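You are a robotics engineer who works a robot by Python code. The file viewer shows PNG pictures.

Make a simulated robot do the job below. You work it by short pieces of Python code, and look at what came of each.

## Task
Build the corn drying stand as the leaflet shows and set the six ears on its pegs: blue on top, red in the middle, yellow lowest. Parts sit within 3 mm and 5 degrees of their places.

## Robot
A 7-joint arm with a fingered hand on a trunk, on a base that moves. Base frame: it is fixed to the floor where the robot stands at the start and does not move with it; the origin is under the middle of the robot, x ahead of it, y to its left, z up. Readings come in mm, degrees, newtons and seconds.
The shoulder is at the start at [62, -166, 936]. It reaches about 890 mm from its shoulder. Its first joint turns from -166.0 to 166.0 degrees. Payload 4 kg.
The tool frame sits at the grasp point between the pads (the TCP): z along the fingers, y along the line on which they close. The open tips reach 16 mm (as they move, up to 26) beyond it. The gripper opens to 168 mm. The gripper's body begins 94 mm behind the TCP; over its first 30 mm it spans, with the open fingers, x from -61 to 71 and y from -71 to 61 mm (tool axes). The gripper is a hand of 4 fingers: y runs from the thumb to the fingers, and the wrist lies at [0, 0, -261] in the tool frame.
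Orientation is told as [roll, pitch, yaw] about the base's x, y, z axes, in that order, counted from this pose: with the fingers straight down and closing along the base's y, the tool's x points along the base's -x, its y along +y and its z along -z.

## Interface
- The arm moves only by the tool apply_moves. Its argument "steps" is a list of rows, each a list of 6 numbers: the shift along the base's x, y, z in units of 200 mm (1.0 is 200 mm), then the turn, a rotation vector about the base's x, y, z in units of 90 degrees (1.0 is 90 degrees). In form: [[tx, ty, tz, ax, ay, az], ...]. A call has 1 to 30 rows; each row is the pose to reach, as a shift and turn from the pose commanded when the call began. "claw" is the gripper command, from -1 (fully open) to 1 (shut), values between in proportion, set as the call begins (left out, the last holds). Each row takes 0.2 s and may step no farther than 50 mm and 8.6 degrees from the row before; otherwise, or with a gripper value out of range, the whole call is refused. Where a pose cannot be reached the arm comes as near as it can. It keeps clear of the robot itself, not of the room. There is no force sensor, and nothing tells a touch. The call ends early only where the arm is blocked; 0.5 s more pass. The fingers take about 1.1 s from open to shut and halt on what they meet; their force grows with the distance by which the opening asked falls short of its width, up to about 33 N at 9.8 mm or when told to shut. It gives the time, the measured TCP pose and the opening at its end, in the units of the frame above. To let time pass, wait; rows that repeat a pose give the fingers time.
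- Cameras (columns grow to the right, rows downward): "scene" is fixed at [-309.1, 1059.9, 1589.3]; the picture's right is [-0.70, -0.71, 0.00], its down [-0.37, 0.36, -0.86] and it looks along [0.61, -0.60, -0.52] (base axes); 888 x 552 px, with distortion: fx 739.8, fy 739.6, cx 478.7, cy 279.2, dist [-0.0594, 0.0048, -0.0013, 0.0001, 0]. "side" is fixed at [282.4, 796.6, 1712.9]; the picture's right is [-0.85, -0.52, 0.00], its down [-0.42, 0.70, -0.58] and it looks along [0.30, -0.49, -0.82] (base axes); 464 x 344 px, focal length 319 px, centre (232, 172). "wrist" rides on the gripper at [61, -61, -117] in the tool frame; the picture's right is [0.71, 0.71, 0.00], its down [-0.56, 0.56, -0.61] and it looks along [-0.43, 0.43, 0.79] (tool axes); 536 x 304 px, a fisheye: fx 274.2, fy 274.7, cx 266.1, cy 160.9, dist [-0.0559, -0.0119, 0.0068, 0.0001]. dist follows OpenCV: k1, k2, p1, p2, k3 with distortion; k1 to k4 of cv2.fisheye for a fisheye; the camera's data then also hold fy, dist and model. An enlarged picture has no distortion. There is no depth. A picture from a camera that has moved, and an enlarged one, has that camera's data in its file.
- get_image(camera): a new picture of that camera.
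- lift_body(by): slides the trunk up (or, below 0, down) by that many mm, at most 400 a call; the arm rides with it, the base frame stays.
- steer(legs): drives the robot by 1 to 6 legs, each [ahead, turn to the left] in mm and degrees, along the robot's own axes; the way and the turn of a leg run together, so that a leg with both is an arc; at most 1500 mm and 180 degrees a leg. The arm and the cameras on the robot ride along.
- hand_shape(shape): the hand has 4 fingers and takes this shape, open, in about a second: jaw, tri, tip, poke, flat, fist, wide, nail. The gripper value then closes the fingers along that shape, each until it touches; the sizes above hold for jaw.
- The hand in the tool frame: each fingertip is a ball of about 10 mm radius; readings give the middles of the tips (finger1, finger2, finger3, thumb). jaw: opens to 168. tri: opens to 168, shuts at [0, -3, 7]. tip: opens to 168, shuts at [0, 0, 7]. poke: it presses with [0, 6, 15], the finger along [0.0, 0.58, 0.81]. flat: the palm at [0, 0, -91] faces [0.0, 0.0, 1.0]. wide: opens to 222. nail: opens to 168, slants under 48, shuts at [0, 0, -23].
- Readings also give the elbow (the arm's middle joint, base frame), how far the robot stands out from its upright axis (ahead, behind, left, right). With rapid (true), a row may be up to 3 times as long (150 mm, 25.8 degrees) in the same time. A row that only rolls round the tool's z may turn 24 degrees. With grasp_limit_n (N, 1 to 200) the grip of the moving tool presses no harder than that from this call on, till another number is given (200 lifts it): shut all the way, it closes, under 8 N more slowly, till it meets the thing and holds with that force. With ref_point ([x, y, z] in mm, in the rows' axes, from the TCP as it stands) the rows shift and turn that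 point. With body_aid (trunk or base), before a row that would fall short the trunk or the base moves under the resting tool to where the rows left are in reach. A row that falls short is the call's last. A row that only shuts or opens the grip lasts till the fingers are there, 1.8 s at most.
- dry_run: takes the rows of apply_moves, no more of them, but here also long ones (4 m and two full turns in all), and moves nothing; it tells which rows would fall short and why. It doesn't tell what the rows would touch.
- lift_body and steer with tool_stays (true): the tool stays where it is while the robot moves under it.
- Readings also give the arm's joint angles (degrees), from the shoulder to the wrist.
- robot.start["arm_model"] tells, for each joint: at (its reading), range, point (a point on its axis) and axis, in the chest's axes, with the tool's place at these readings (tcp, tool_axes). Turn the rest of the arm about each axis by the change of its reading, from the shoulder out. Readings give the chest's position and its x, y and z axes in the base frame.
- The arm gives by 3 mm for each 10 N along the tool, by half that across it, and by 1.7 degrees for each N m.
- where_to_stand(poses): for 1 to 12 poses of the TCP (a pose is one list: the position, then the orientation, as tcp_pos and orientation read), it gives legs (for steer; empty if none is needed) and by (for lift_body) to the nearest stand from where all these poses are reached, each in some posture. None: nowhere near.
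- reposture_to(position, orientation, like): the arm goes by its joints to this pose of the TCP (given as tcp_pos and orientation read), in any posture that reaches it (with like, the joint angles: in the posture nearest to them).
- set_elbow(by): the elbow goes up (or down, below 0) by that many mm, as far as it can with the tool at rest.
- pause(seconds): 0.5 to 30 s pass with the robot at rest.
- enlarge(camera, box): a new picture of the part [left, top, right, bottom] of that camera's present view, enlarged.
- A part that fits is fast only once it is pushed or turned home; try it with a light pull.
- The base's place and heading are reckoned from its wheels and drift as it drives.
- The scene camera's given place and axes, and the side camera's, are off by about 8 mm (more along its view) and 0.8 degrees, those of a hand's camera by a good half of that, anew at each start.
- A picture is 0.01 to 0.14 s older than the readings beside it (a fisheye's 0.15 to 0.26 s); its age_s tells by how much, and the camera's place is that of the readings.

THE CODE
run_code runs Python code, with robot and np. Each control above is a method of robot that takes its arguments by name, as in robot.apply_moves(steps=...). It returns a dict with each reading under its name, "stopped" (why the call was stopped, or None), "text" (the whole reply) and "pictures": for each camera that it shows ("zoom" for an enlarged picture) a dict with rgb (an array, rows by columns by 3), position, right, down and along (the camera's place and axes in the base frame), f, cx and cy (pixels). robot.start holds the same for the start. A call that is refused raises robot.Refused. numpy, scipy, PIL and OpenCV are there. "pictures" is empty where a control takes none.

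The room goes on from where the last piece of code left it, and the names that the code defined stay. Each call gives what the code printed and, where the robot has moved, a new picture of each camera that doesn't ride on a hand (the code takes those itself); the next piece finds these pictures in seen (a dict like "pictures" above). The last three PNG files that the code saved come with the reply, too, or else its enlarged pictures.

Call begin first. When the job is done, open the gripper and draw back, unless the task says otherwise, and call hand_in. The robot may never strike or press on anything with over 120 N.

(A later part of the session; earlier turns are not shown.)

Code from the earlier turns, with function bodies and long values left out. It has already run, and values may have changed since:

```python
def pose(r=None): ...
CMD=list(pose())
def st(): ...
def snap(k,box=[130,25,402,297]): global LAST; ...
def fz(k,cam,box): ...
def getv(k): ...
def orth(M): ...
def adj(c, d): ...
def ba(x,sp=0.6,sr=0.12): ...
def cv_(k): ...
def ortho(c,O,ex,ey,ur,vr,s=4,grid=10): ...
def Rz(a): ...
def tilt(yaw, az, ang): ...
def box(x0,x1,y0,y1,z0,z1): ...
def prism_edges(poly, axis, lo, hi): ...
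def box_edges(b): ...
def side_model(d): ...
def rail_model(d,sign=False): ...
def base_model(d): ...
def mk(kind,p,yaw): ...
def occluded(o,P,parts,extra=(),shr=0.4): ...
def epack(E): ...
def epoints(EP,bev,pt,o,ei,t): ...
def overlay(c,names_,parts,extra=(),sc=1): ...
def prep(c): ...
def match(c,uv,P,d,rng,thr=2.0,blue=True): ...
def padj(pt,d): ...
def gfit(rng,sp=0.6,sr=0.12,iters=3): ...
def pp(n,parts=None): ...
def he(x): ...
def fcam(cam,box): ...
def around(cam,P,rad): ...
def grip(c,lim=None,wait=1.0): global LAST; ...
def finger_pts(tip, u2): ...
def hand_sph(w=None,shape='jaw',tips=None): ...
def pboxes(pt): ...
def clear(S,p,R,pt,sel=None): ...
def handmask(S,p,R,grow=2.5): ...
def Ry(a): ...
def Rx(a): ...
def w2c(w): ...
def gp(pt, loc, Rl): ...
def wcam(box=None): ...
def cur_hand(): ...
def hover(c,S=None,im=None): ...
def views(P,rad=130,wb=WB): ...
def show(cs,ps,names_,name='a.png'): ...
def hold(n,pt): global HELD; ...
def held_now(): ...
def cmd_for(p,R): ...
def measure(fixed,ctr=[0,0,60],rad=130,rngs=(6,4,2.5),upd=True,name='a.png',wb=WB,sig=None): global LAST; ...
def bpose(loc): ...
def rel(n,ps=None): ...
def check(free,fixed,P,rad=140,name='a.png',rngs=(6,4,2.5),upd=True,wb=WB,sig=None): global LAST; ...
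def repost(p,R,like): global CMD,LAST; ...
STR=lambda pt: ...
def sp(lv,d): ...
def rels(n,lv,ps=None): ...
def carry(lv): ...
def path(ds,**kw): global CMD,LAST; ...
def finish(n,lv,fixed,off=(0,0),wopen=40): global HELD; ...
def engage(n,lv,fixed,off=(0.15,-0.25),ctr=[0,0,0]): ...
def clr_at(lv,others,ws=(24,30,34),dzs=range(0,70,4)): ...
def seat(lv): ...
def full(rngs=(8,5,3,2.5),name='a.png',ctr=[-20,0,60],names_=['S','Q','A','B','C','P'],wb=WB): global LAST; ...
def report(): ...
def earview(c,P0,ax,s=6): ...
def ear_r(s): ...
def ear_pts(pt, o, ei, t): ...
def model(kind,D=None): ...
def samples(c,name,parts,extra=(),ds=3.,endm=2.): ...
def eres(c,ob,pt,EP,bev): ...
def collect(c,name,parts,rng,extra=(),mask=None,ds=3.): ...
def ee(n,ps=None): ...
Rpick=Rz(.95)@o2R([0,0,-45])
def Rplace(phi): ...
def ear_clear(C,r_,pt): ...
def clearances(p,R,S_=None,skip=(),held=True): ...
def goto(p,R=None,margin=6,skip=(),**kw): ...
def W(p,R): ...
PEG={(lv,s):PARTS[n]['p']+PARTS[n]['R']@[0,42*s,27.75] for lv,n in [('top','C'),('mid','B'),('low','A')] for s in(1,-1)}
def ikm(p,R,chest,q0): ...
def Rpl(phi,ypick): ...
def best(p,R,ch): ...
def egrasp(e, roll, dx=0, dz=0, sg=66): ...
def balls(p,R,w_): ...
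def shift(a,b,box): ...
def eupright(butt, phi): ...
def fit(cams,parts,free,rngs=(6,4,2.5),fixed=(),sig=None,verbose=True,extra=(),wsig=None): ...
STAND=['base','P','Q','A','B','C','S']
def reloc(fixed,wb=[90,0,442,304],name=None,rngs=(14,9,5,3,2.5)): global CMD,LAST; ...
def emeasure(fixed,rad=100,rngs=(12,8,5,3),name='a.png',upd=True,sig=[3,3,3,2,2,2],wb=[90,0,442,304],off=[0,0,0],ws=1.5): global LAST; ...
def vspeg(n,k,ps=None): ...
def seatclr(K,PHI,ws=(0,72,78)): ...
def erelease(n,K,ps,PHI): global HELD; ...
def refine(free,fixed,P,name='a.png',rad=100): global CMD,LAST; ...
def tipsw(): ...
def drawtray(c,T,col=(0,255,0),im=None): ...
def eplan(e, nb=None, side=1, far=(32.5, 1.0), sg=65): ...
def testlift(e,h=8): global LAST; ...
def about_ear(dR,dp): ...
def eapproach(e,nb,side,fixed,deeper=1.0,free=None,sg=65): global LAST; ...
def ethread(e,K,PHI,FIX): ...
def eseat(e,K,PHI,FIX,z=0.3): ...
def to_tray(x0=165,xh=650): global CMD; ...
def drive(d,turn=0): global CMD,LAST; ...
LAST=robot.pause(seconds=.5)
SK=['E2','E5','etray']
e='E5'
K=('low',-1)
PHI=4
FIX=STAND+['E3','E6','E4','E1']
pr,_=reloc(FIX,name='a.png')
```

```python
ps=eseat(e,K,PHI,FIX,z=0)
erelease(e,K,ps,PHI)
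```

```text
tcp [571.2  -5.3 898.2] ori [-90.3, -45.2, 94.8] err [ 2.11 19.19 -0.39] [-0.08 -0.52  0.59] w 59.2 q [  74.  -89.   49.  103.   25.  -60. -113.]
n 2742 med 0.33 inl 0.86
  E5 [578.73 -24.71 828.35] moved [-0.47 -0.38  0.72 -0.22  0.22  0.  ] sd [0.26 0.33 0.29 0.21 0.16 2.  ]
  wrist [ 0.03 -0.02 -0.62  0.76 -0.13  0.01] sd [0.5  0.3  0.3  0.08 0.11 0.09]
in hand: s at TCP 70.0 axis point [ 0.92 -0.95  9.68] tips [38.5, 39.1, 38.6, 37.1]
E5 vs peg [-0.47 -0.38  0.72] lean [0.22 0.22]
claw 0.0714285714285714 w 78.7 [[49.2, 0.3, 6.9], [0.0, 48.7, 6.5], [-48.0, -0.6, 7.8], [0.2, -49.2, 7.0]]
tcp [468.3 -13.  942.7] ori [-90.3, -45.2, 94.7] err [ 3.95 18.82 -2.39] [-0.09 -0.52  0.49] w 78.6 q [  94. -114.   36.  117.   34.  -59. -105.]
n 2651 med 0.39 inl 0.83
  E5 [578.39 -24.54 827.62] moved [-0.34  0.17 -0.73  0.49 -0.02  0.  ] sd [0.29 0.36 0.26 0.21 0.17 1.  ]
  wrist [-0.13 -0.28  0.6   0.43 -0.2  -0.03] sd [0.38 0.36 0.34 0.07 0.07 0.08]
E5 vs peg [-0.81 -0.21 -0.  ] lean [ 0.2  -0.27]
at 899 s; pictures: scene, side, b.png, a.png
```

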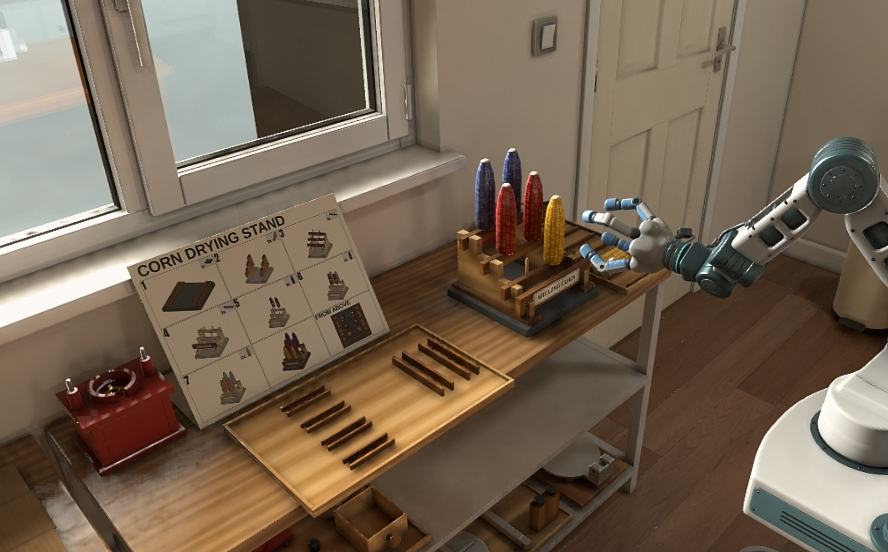

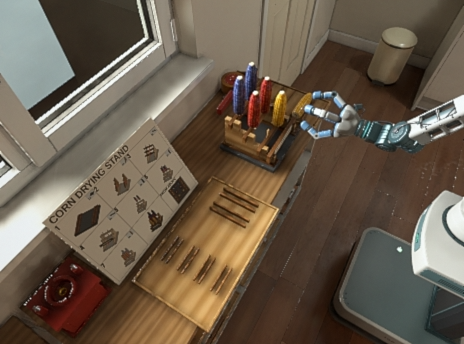

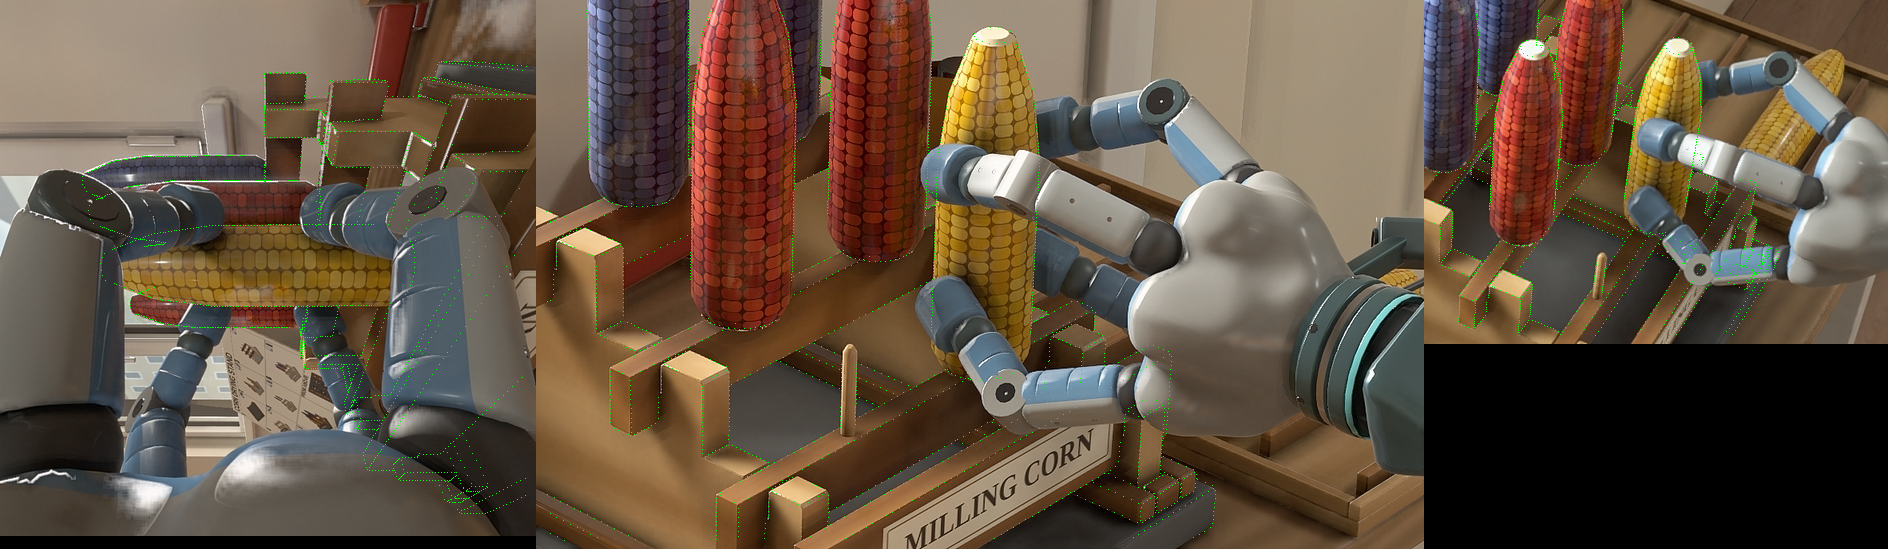

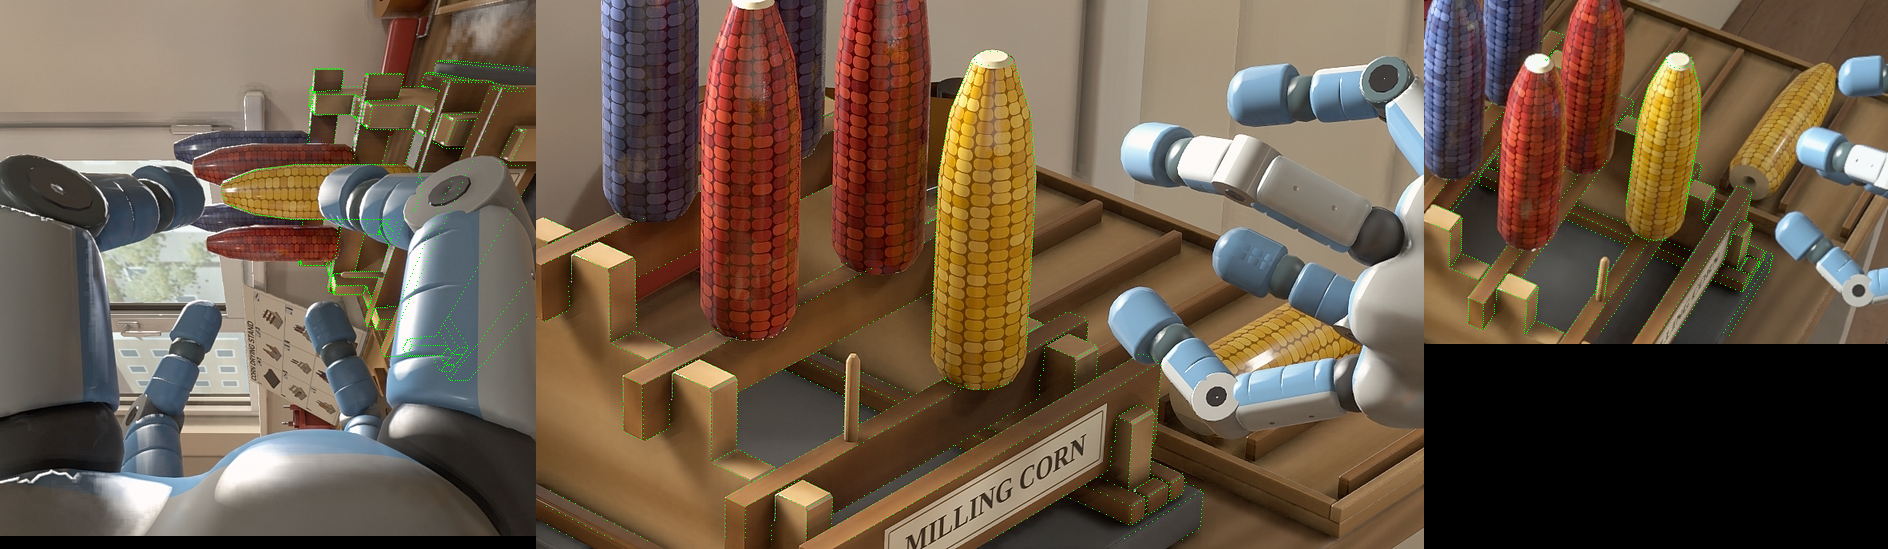

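```python
SK=['E2','etray']
pr,_=to_tray(85,600); print('offset',pose()[0]-pr); CMD[0]=CMD[0]+(pr-CMD[0])*[.8,.8,0]
p,R,w=eplan('E2',None,1,sg=69)
grip(w2c(w),lim=5,wait=.5)
goto(p+[0,0,50],R,step=20,rot=5)
refine(['E2'],['base','P','S','A','B'],[560,-220,790],rad=120); st()
```

```text
tcp [ 316.2 -221.3  979.3] ori [0.2, -0.5, -44.1] err [ 1.2 18.7 -0.7] [-0.2  -0.5  -0.05] w 78.6 q [ 86. -73.  25.  65.  18.  90. -75.]
[88.3, 51.4, 2.0]
tcp [ 582.1 -213.4  978.4] ori [0.2, -0.4, -44.0] err [ 1.2 18.7 -0.7] [-0.13 -0.43 -0.05] w 78.6 q [ 86. -73.  25.  65.  18.  90. -75.]
tcp [ 600.5 -196.3  929.4] ori [0.1, -0.5, -44.0] err [ 0.5 18.7 -0.6] [-0.28 -0.43  0.05] w 78.6 q [100. -90.  41.  50.  16.  89. -70.]
n 360 med 0.69 inl 0.68
  wrist [-0.6  -4.43 -3.84  0.17 -0.38  0.49] sd [1.38 1.2  1.26 0.21 0.24 0.23]
reloc shift [-6.19 -1.58  0.03] turn [ 0.    0.17 -0.62]
offset [ 6.19 21.08  0.27]
near [-32.5   1. ] roll -0.0 centre [0. 1.] w 73.3
claw 0.12709664816367638 w 71.8 [[46.2, -0.5, 5.4], [0.2, 46.2, 7.6], [-46.4, 0.5, 7.0], [0.0, -45.1, 6.6]]
tcp [ 557.1 -206.   826.6] ori [0.0, -0.3, -45.0] err [ 5.48 21.25 -0.36] [-0.21 -0.21 -0.02] w 71.7 q [109. -95.  40.  75.   0.  64. -58.]
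n 999 med 0.36 inl 0.89
  E2 [ 553.   -157.56  769.07] moved [ 1.26 -0.   -0.04 -0.   -0.   -0.03] sd [0.2  0.3  0.14 0.09 1.   0.13]
  wrist [ 0.03  1.88  0.44 -0.02 -0.    0.03] sd [0.97 0.48 1.21 0.12 0.12 0.18]
hand shift [1.79 0.03 0.86] turn [ 0.02 -0.02 -0.02]
E2 butt [ 553.   -157.56  769.07] axis [ -0.  -57.3   0.1]
tcp [ 556.9 -206.3  826.7] ori [0.0, -0.3, -45.0] err [ 3.5  20.91 -1.11] [-0.21 -0.21 -0.02] w 71.7 q [109. -95.  40.  76.   0.  64. -58.]
at 911 s; pictures: scene, side, b.png, a.png
```

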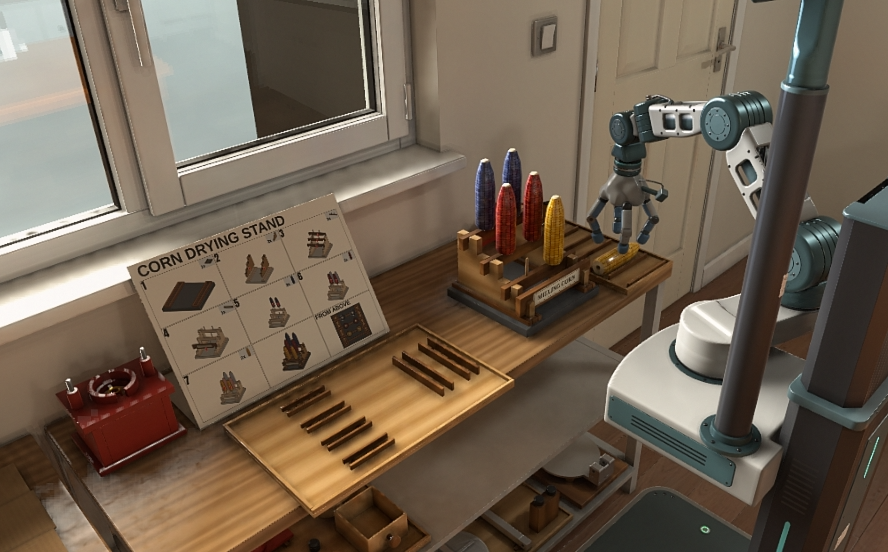

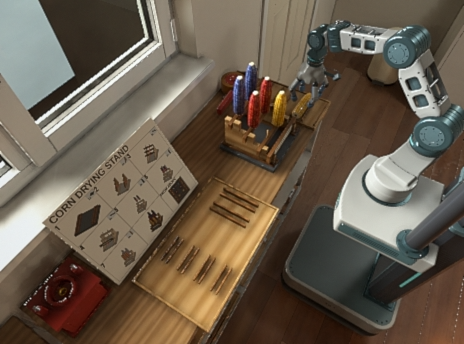

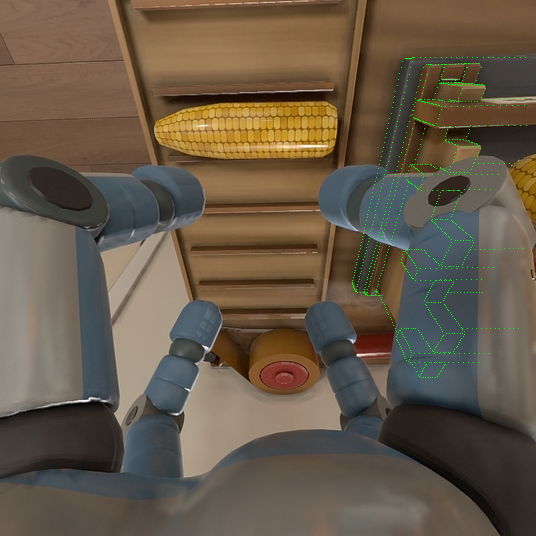

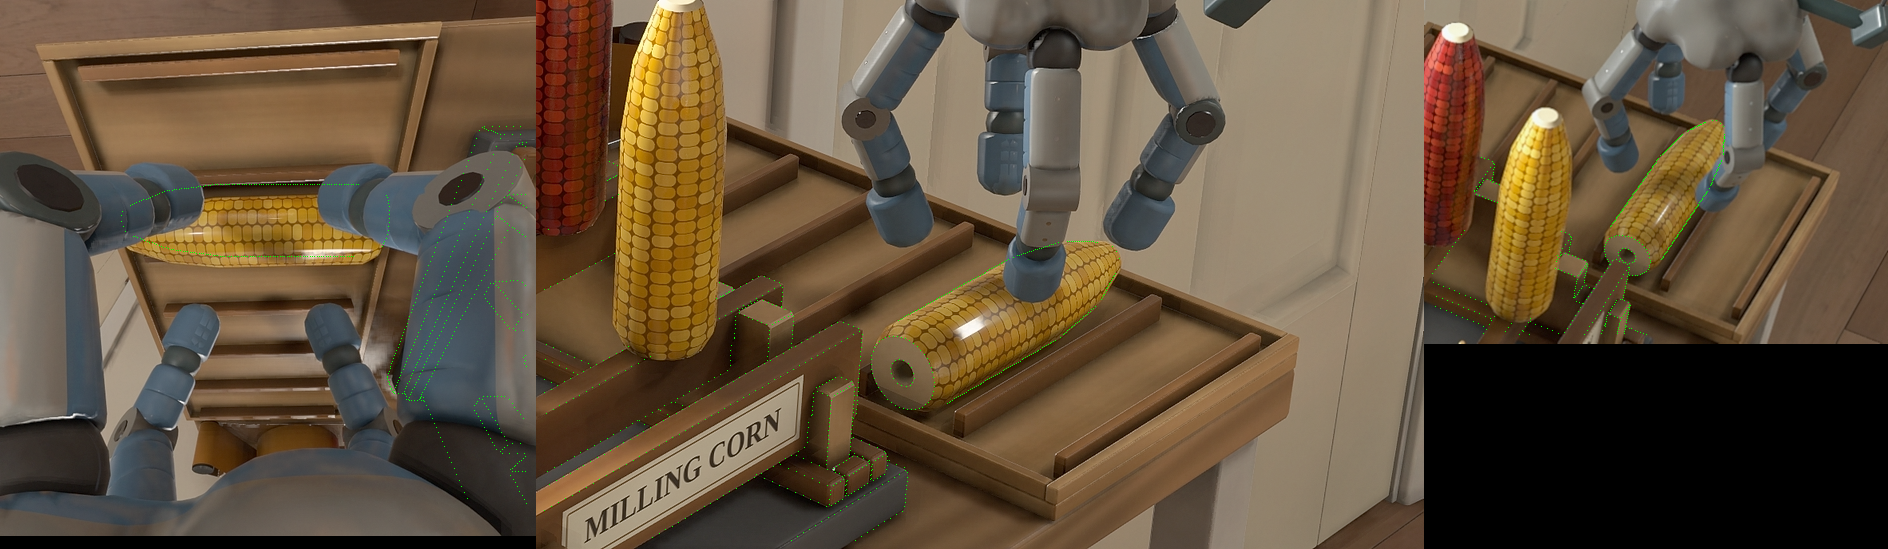

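```python
CMD[0]=pose()[0]-[11,21,0]
refine(['E2'],['base','P','S','A','B'],[560,-220,790],rad=120)
refine(['E2'],['base','P','S','A','B'],[560,-220,790],rad=120); st()
```

```text
n 1011 med 0.38 inl 0.90
  E2 [ 553.06 -157.69  769.01] moved [ 0.06 -0.13 -0.07  0.    0.    0.04] sd [0.2  0.3  0.14 0.09 1.   0.12]
  wrist [ 0.93  0.72 -1.78 -0.    0.01  0.08] sd [0.88 0.47 1.14 0.12 0.12 0.18]
hand shift [-0.54  0.96  1.85] turn [ 0.05 -0.   -0.05]
E2 butt [ 553.06 -157.69  769.01] axis [  0.  -57.3   0.1]
n 1026 med 0.39 inl 0.89
  E2 [ 553.09 -157.75  768.95] moved [ 0.04 -0.06 -0.06 -0.    0.    0.01] sd [0.2  0.29 0.14 0.09 1.   0.12]
  wrist [-0.14  0.13 -0.63  0.01 -0.02  0.09] sd [0.84 0.47 1.12 0.12 0.11 0.18]
hand shift [-0.31 -0.17  0.56] turn [ 0.04  0.01 -0.08]
E2 butt [ 553.09 -157.75  768.95] axis [  0.  -57.3   0.1]
tcp [ 556.9 -206.3  826.7] ori [0.0, -0.3, -45.0] err [11.86 20.21 -2.41] [-0.21 -0.21 -0.02] w 71.7 q [109. -95.  40.  76.   0.  64. -58.]
at 912 s; pictures: scene, side, a.png
```

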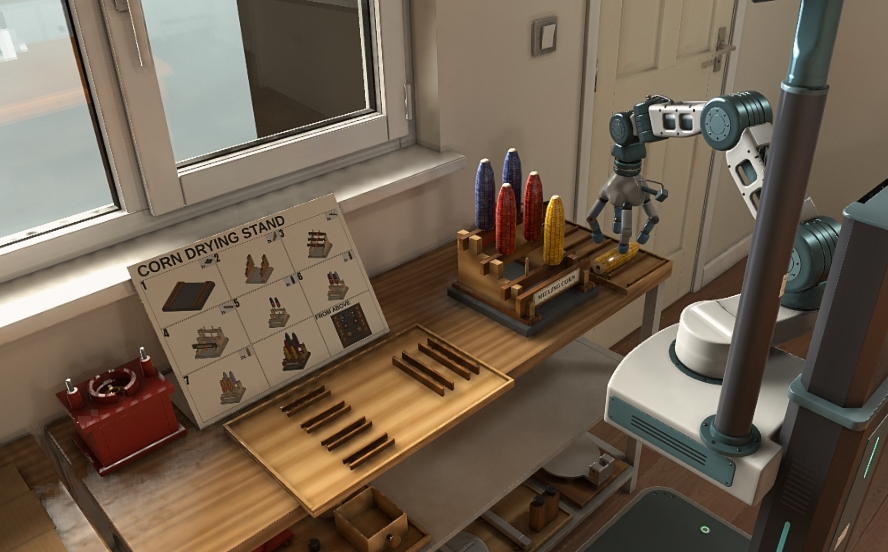

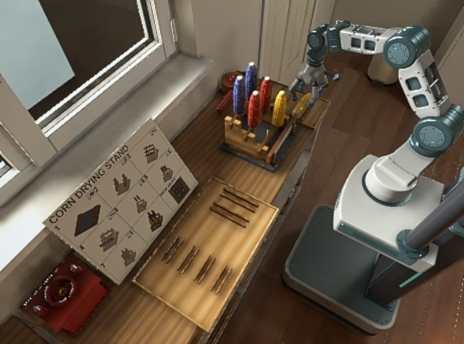

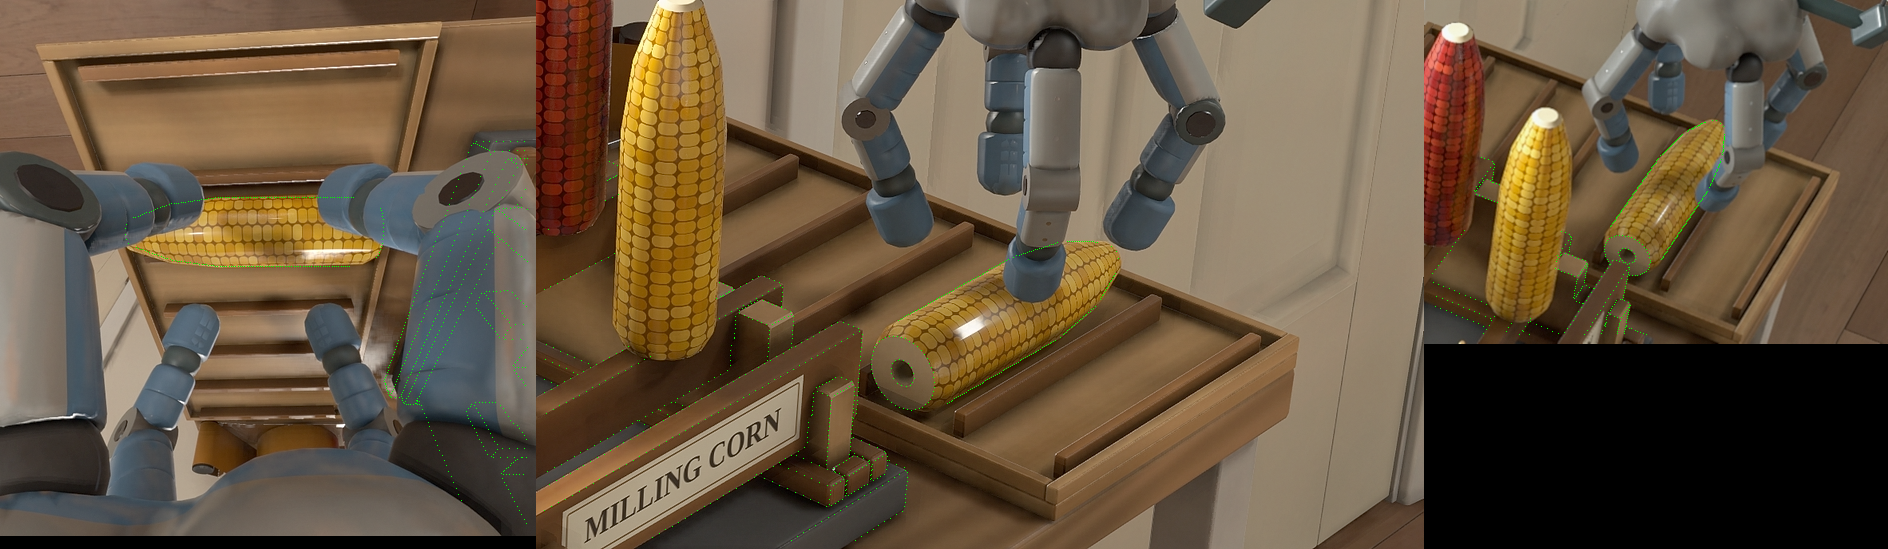

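```python
CMD[0][2]=pose()[0][2]+0.5
eapproach('E2',None,1,['base','P','S','A','B'],deeper=0.0,sg=69)
grip(1,lim=5,wait=1); grip(1,lim=10,wait=.5); print(tipsw())
testlift('E2')
```

```text
near [-32.5   1. ] roll -0.0 centre [0. 1.] w 73.3
n 737 med 0.42 inl 0.84
  E2 [ 552.98 -157.68  768.92] moved [-0.12  0.07 -0.03 -0.02 -0.    0.06] sd [0.2  0.29 0.14 0.09 1.   0.16]
  wrist [ 2.17  0.89  0.71 -0.01  0.02  0.13] sd [1.41 0.39 1.04 0.12 0.12 0.19]
hand shift [ 1.15  2.24 -0.  ] turn [ 0.1  -0.01 -0.09]
E2 butt [ 552.98 -157.68  768.92] axis [  0.1 -57.3   0.1]
near [-32.5   1. ] roll -0.0 centre [0. 1.] w 73.3
tcp [ 564.8 -209.5  776.7] ori [0.0, -0.3, -45.0] err [11.85 17.87 -0.08] [-0.21 -0.21 -0.1 ] w 71.8 q [108. -93.  45.  77.   0.  58. -58.]
[[ 520.02 -194.43  771.17]
 [ 585.57 -193.81  768.97]
 [ 586.32 -259.08  769.57]
 [ 521.27 -258.63  769.97]]
claw 1 w 62.1 [[40.7, 0.2, 6.4], [0.0, 37.2, 7.1], [-38.3, -0.6, 5.6], [0.6, -39.3, 5.4]]
claw 1 w 61.7 [[40.7, 0.2, 6.4], [-0.1, 35.6, 5.5], [-36.7, -0.3, 5.7], [0.6, -39.3, 5.4]]
[[ 524.41 -197.81  770.17]
 [ 578.3  -201.53  771.07]
 [ 578.89 -252.8   770.87]
 [ 524.94 -254.1   771.17]]
tcp [ 564.1 -208.5  785.3] ori [0.0, -0.4, -45.2] err [11.15 18.87  0.52] [-0.28 -0.28 -0.3 ] w 61.4 q [108. -93.  44.  77.   0.  58. -58.]
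((-0.35518749434223196, -0.14473908648783151), 0.9204628373737689) ((0.47901707185019404, -0.023106110678881464), 0.9196505509776833)
61.5 [[40.0, -0.3, 7.0], [0.3, 37.1, 5.8], [-36.7, -0.3, 5.7], [0.6, -39.3, 5.4]]
at 922 s; pictures: scene, side, a.png, b.png
```

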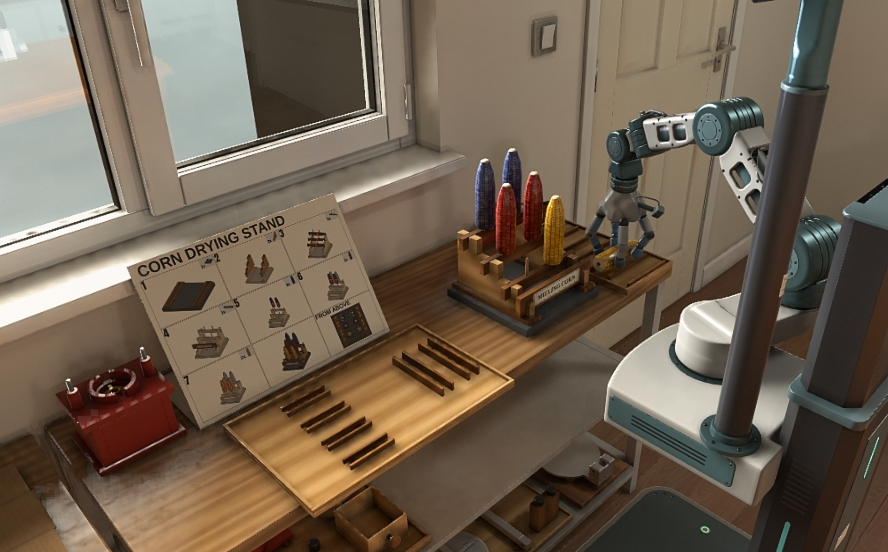

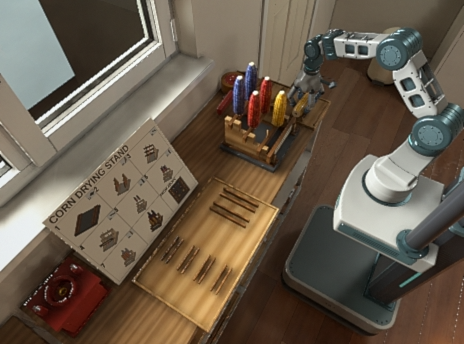

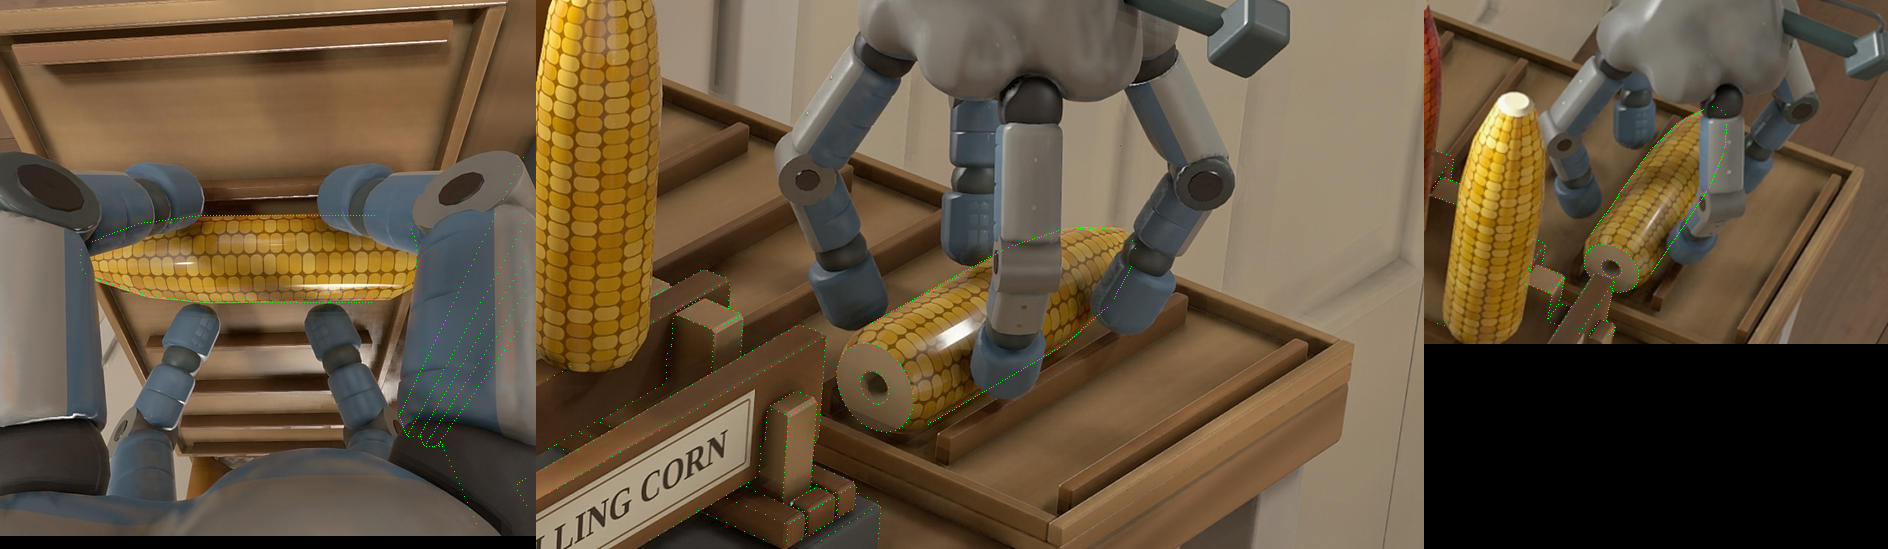

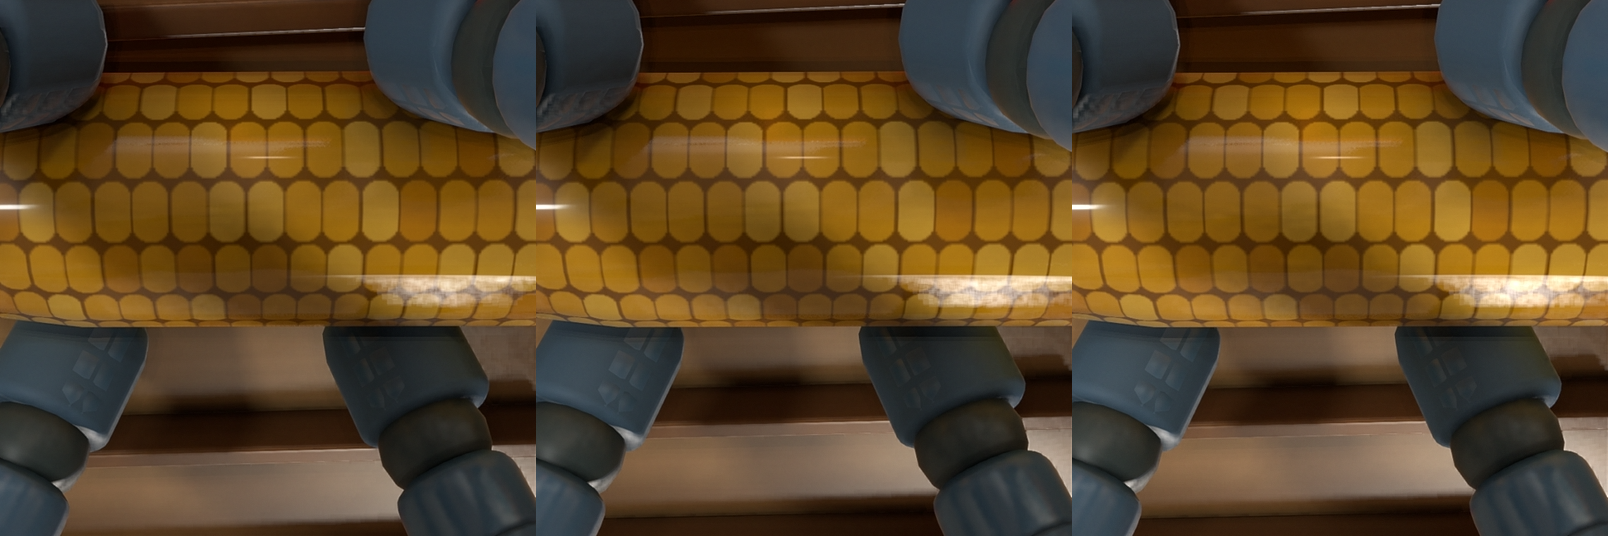

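```python
e='E2'; K=('low',1); PHI=4
goto(CMD[0]+[0,0,32],step=8,skip=SK,margin=0,quiet=True)
goto([560,-232,880],Rpick,step=15,rot=4,margin=5,quiet=True)
goto([570,-250,960],Rpick,step=20,margin=10)
ps,cs=emeasure(['C','B','E4','E6','E5'],name='b.png')
drive(-180-LAST['robot x, y, heading'][0])
goto(*eupright([465,-30,925],PHI),step=30,rot=7,margin=20)
goto(*eupright([490,55,920],PHI),step=25,rot=7,margin=20)
FIX=STAND+['E3','E6','E4','E1','E5']
pr,_=reloc(FIX,name='a.png'); print(pr-CMD[0])
```

```text
tcp [ 582.9 -233.4  961.5] ori [0.3, -0.5, -44.1] err [12.9 16.6  1.5] [-0.13 -0.57 -0.05] w 61.6 q [ 93. -75.  30.  63.   2.  86. -63.]
n 355 med 0.45 inl 0.80
  E2 [ 569.5  -183.17  950.63] moved [ 0.49 -2.85 -1.51 -0.07 -0.   -1.36] sd [0.5  0.76 0.49 0.19 2.   0.24]
  wrist [-0.28 -0.94 -1.36  0.06 -0.03 -0.01] sd [1.16 0.55 1.03 0.19 0.19 0.18]
in hand: s at TCP 66.2 axis point [ 0.8  -0.8   8.94] tips [40.0, 35.7, 38.6, 39.3]
[-176.1, 41.9, 2.3]
tcp [ 316.9 -241.1  959.3] ori [0.1, -0.5, -43.8] err [12.9 16.8  1.1] [-0.27 -0.43  0.05] w 61.6 q [ 93. -75.  30.  63.   2.  86. -64.]
tcp [469.6 -14.6 993.3] ori [-90.2, -43.6, 94.3] err [13.74 15.59  1.92] [-0.01 -0.34  0.16] w 61.6 q [  93. -111.   28.  118.   28.  -53. -113.]
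tcp [493.8  72.  987.3] ori [-90.0, -43.7, 94.2] err [12.94 17.19  0.92] [ 0.08 -0.19  0.2 ] w 61.8 q [  89. -121.   38.  105.   43.  -43. -103.]
n 517 med 1.31 inl 0.40
  wrist [-2.69 -5.73  6.79  1.68 -0.57  0.93] sd [0.71 0.79 0.58 0.16 0.14 0.16]
reloc shift [11.44 -2.75  4.  ] turn [ 1.07  0.17 -1.69]
[11.44 -2.75  4.  ]
at 936 s; pictures: scene, side, b.png, a.png
```

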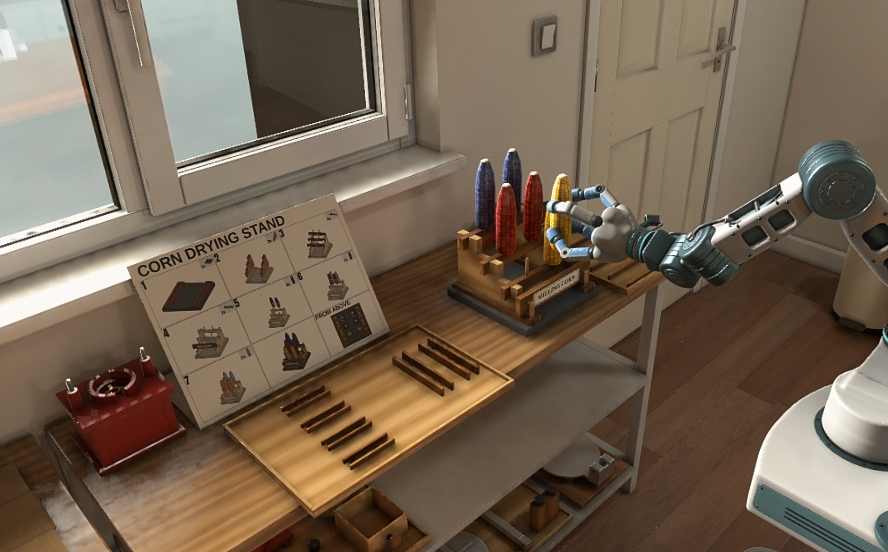

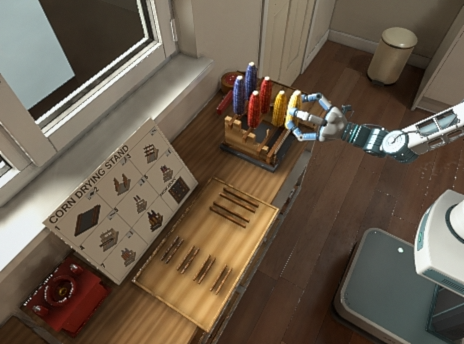

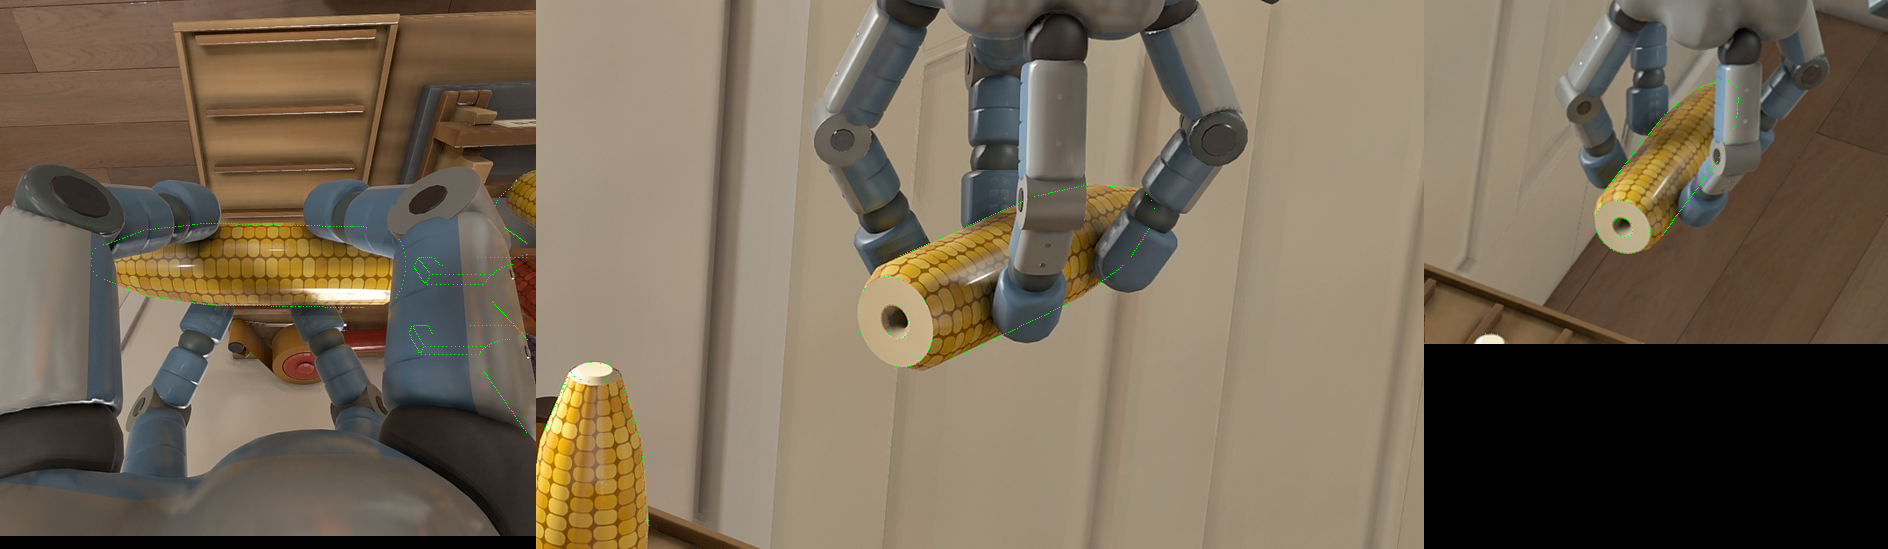

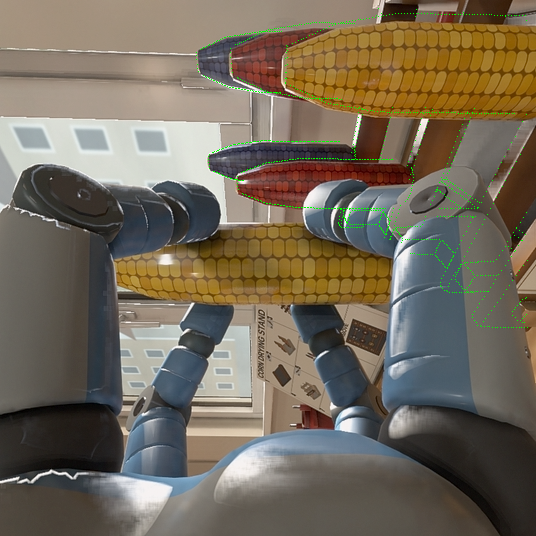

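```python
CMD[0]=pose()[0]-[3,22,-1]; CMD[1]=Rz(-.7)@CMD[1]
pr,Rr=reloc(FIX,name='b.png'); CMD[0]=CMD[0]+(pr-CMD[0])*.9
ps,cs=emeasure(FIX,rad=130,off=[0,0,-15]); st()
```

```text
n 560 med 0.44 inl 0.75
  wrist [-0.61  1.58  0.7   0.73 -0.15  0.09] sd [0.68 0.51 0.4  0.1  0.12 0.12]
reloc shift [0.56 0.3  0.94] turn [ 0.17 -0.07 -0.72]
n 3411 med 0.36 inl 0.84
  E2 [501.48  48.63 920.14] moved [ 0.83 -1.42 -3.13 -2.2  -0.02 -0.  ] sd [0.29 0.38 0.33 0.22 0.17 2.  ]
  wrist [ 0.13  1.28 -0.06  0.61 -0.15  0.13] sd [0.56 0.39 0.34 0.08 0.1  0.1 ]
in hand: s at TCP 69.3 axis point [-0.06  0.04  9.81] tips [40.0, 35.7, 36.6, 40.7]
tcp [494.   71.7 987.8] ori [-90.0, -43.7, 94.3] err [ 2.49 21.73 -1.85] [ 0.08 -0.19  1.  ] w 61.8 q [  89. -121.   37.  105.   43.  -43. -103.]
at 937 s; pictures: scene, side, b.png, a.png
```

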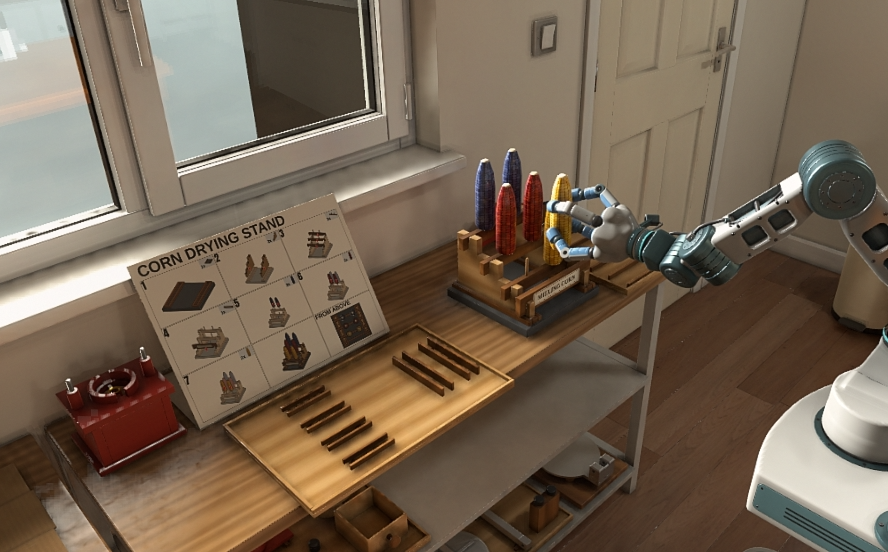

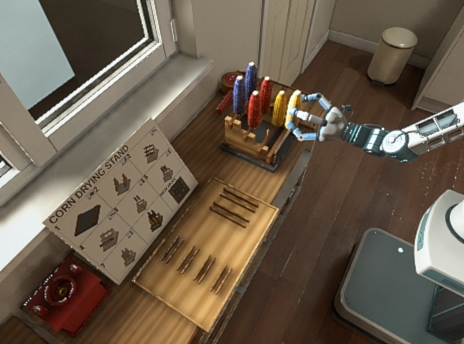

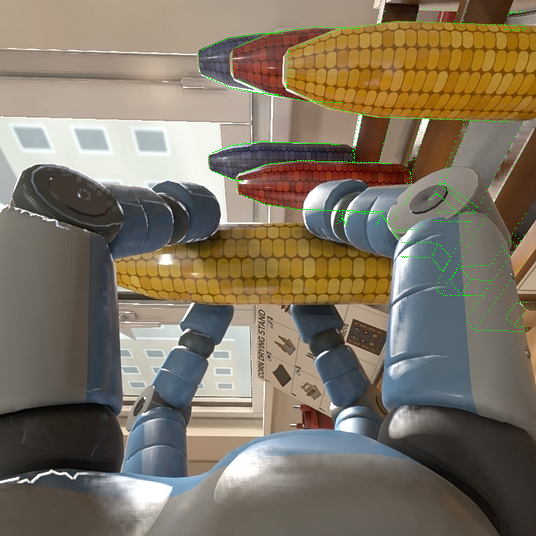

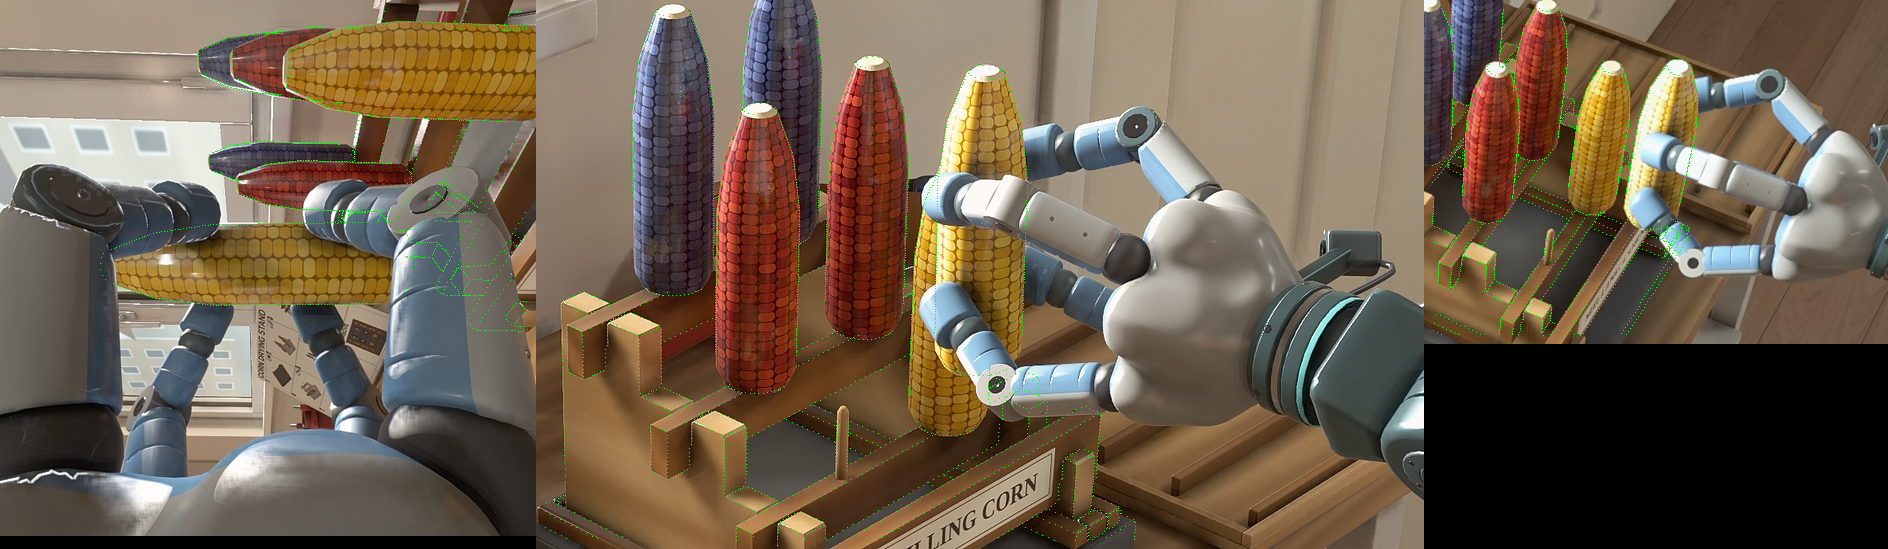

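```python
goto(*eupright(PEG[K]+[-30,1,70],PHI),step=20,margin=10,quiet=True)
goto(*eupright(PEG[K]+[-3,1,55],PHI),step=8,margin=8)
ps,cs=emeasure(FIX,rad=115,off=[0,0,-15]); vspeg(e,K); seatclr(K,PHI)
```

```text
tcp [566.6  81.1 950.7] ori [-90.3, -45.6, 95.3] err [ 1.98 21.89 -1.55] [-0.21 -0.31  1.09] w 61.8 q [  80. -107.   49.   91.   36.  -44. -108.]
n 2632 med 0.41 inl 0.84
  E2 [574.65  57.98 882.58] moved [ 0.09 -2.67 -0.13 -0.18  0.11 -0.  ] sd [0.27 0.35 0.31 0.21 0.16 2.  ]
  wrist [ 0.38 -0.75 -0.1   0.46 -0.08  0.02] sd [0.52 0.32 0.33 0.09 0.11 0.11]
in hand: s at TCP 69.4 axis point [ 1.67 -1.72  9.86] tips [40.0, 35.7, 36.6, 39.7]
E2 vs peg [-2.91 -1.67 54.87] lean [0.11 0.18]
0 {'Q': 23.9, 'A': 12.3, 'S': 13.5, 'E5': 21.8}
72 {'Q': 19.9, 'A': 15.7, 'S': 11.8, 'E5': 18.9}
78 {'Q': 18.7, 'A': 17.7, 'S': 11.2, 'E5': 17.3}
at 940 s; pictures: scene, side, a.png
```

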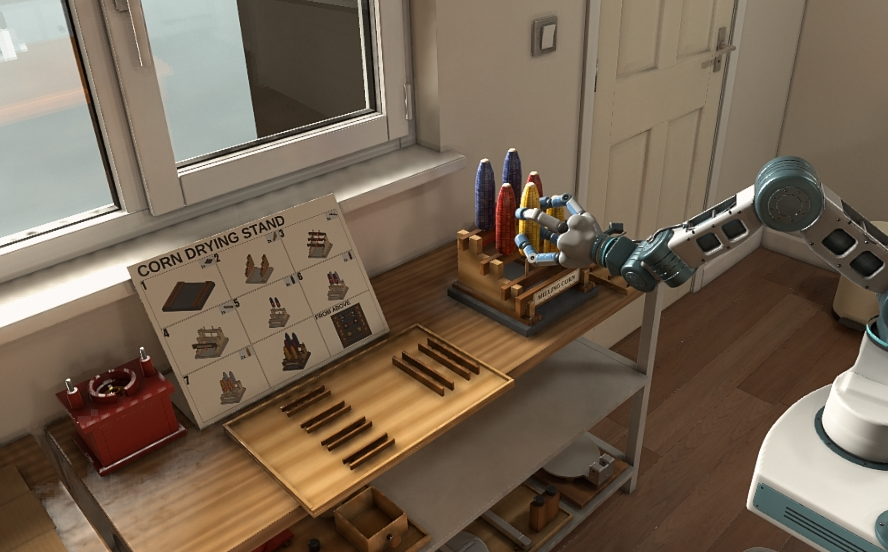

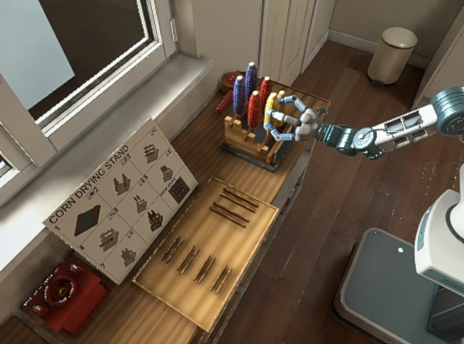

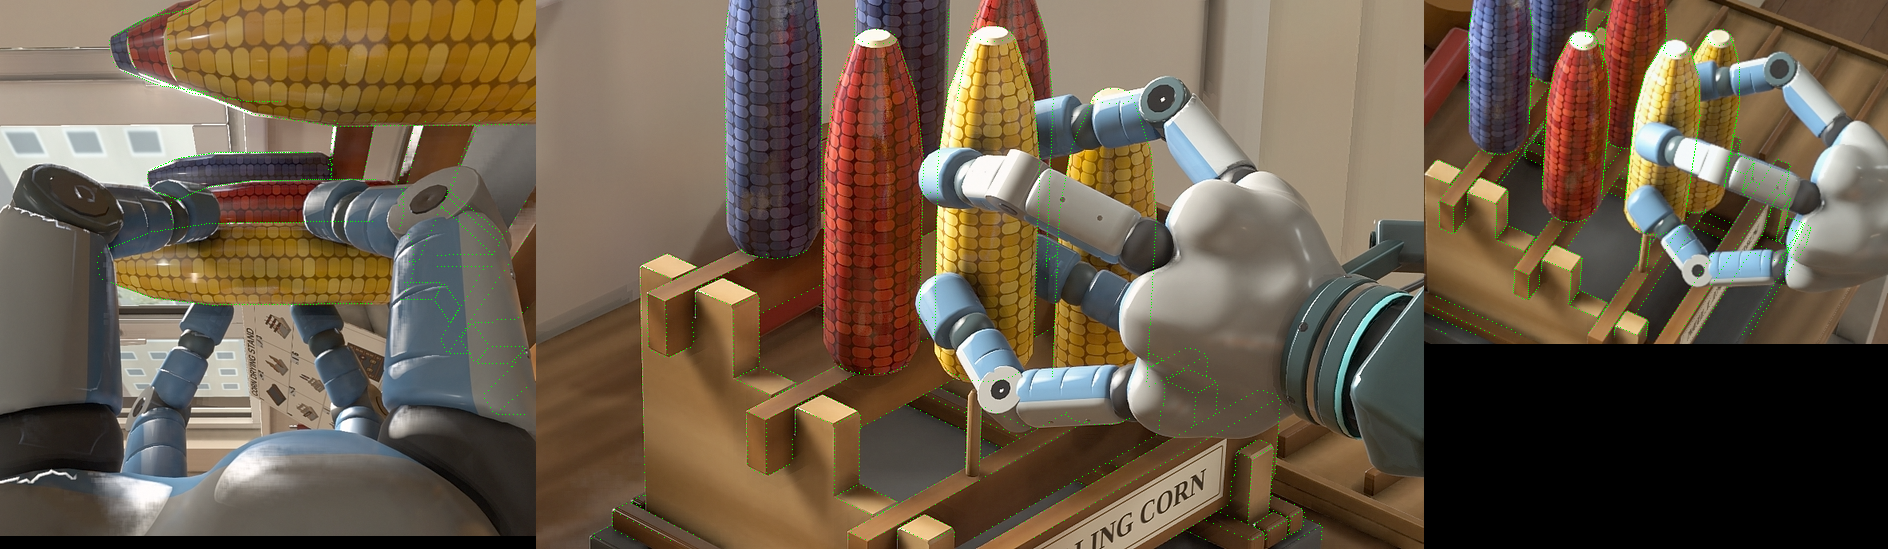

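```python
d=ethread(e,K,PHI,FIX)
```

```text
n 2666 med 0.39 inl 0.83
  E2 [578.06  59.75 872.56] moved [ 0.5   0.1  -0.15  0.16 -0.11 -0.  ] sd [0.26 0.34 0.34 0.21 0.16 2.  ]
  wrist [ 0.86 -0.83  0.15  0.52 -0.23  0.11] sd [0.54 0.29 0.28 0.09 0.11 0.11]
in hand: s at TCP 69.6 axis point [ 1.74 -1.81 10.22] tips [39.4, 35.7, 37.7, 39.7]
E2 vs peg [ 0.5   0.1  44.85] lean [-0.11 -0.16]
tcp [569.   82.1 920. ] ori [-90.7, -45.9, 95.6] err [ 1.97 21.35 -1.53] [ 0.09 -0.57  1.1 ] w 61.7 q [  79. -107.   55.   89.   39.  -47. -104.]
n 2644 med 0.38 inl 0.83
  E2 [577.47  59.94 852.05] moved [-0.09  0.29  0.34  0.28 -0.27 -0.  ] sd [0.28 0.36 0.31 0.22 0.17 2.  ]
  wrist [ 0.5  -0.54 -0.5   0.5  -0.4   0.27] sd [0.56 0.28 0.29 0.09 0.12 0.12]
in hand: s at TCP 69.3 axis point [ 1.73 -1.86  9.8 ] tips [40.2, 35.7, 37.1, 39.7]
E2 vs peg [-0.09  0.29 24.34] lean [-0.27 -0.28]
at 946 s; pictures: scene, side, a.png
```

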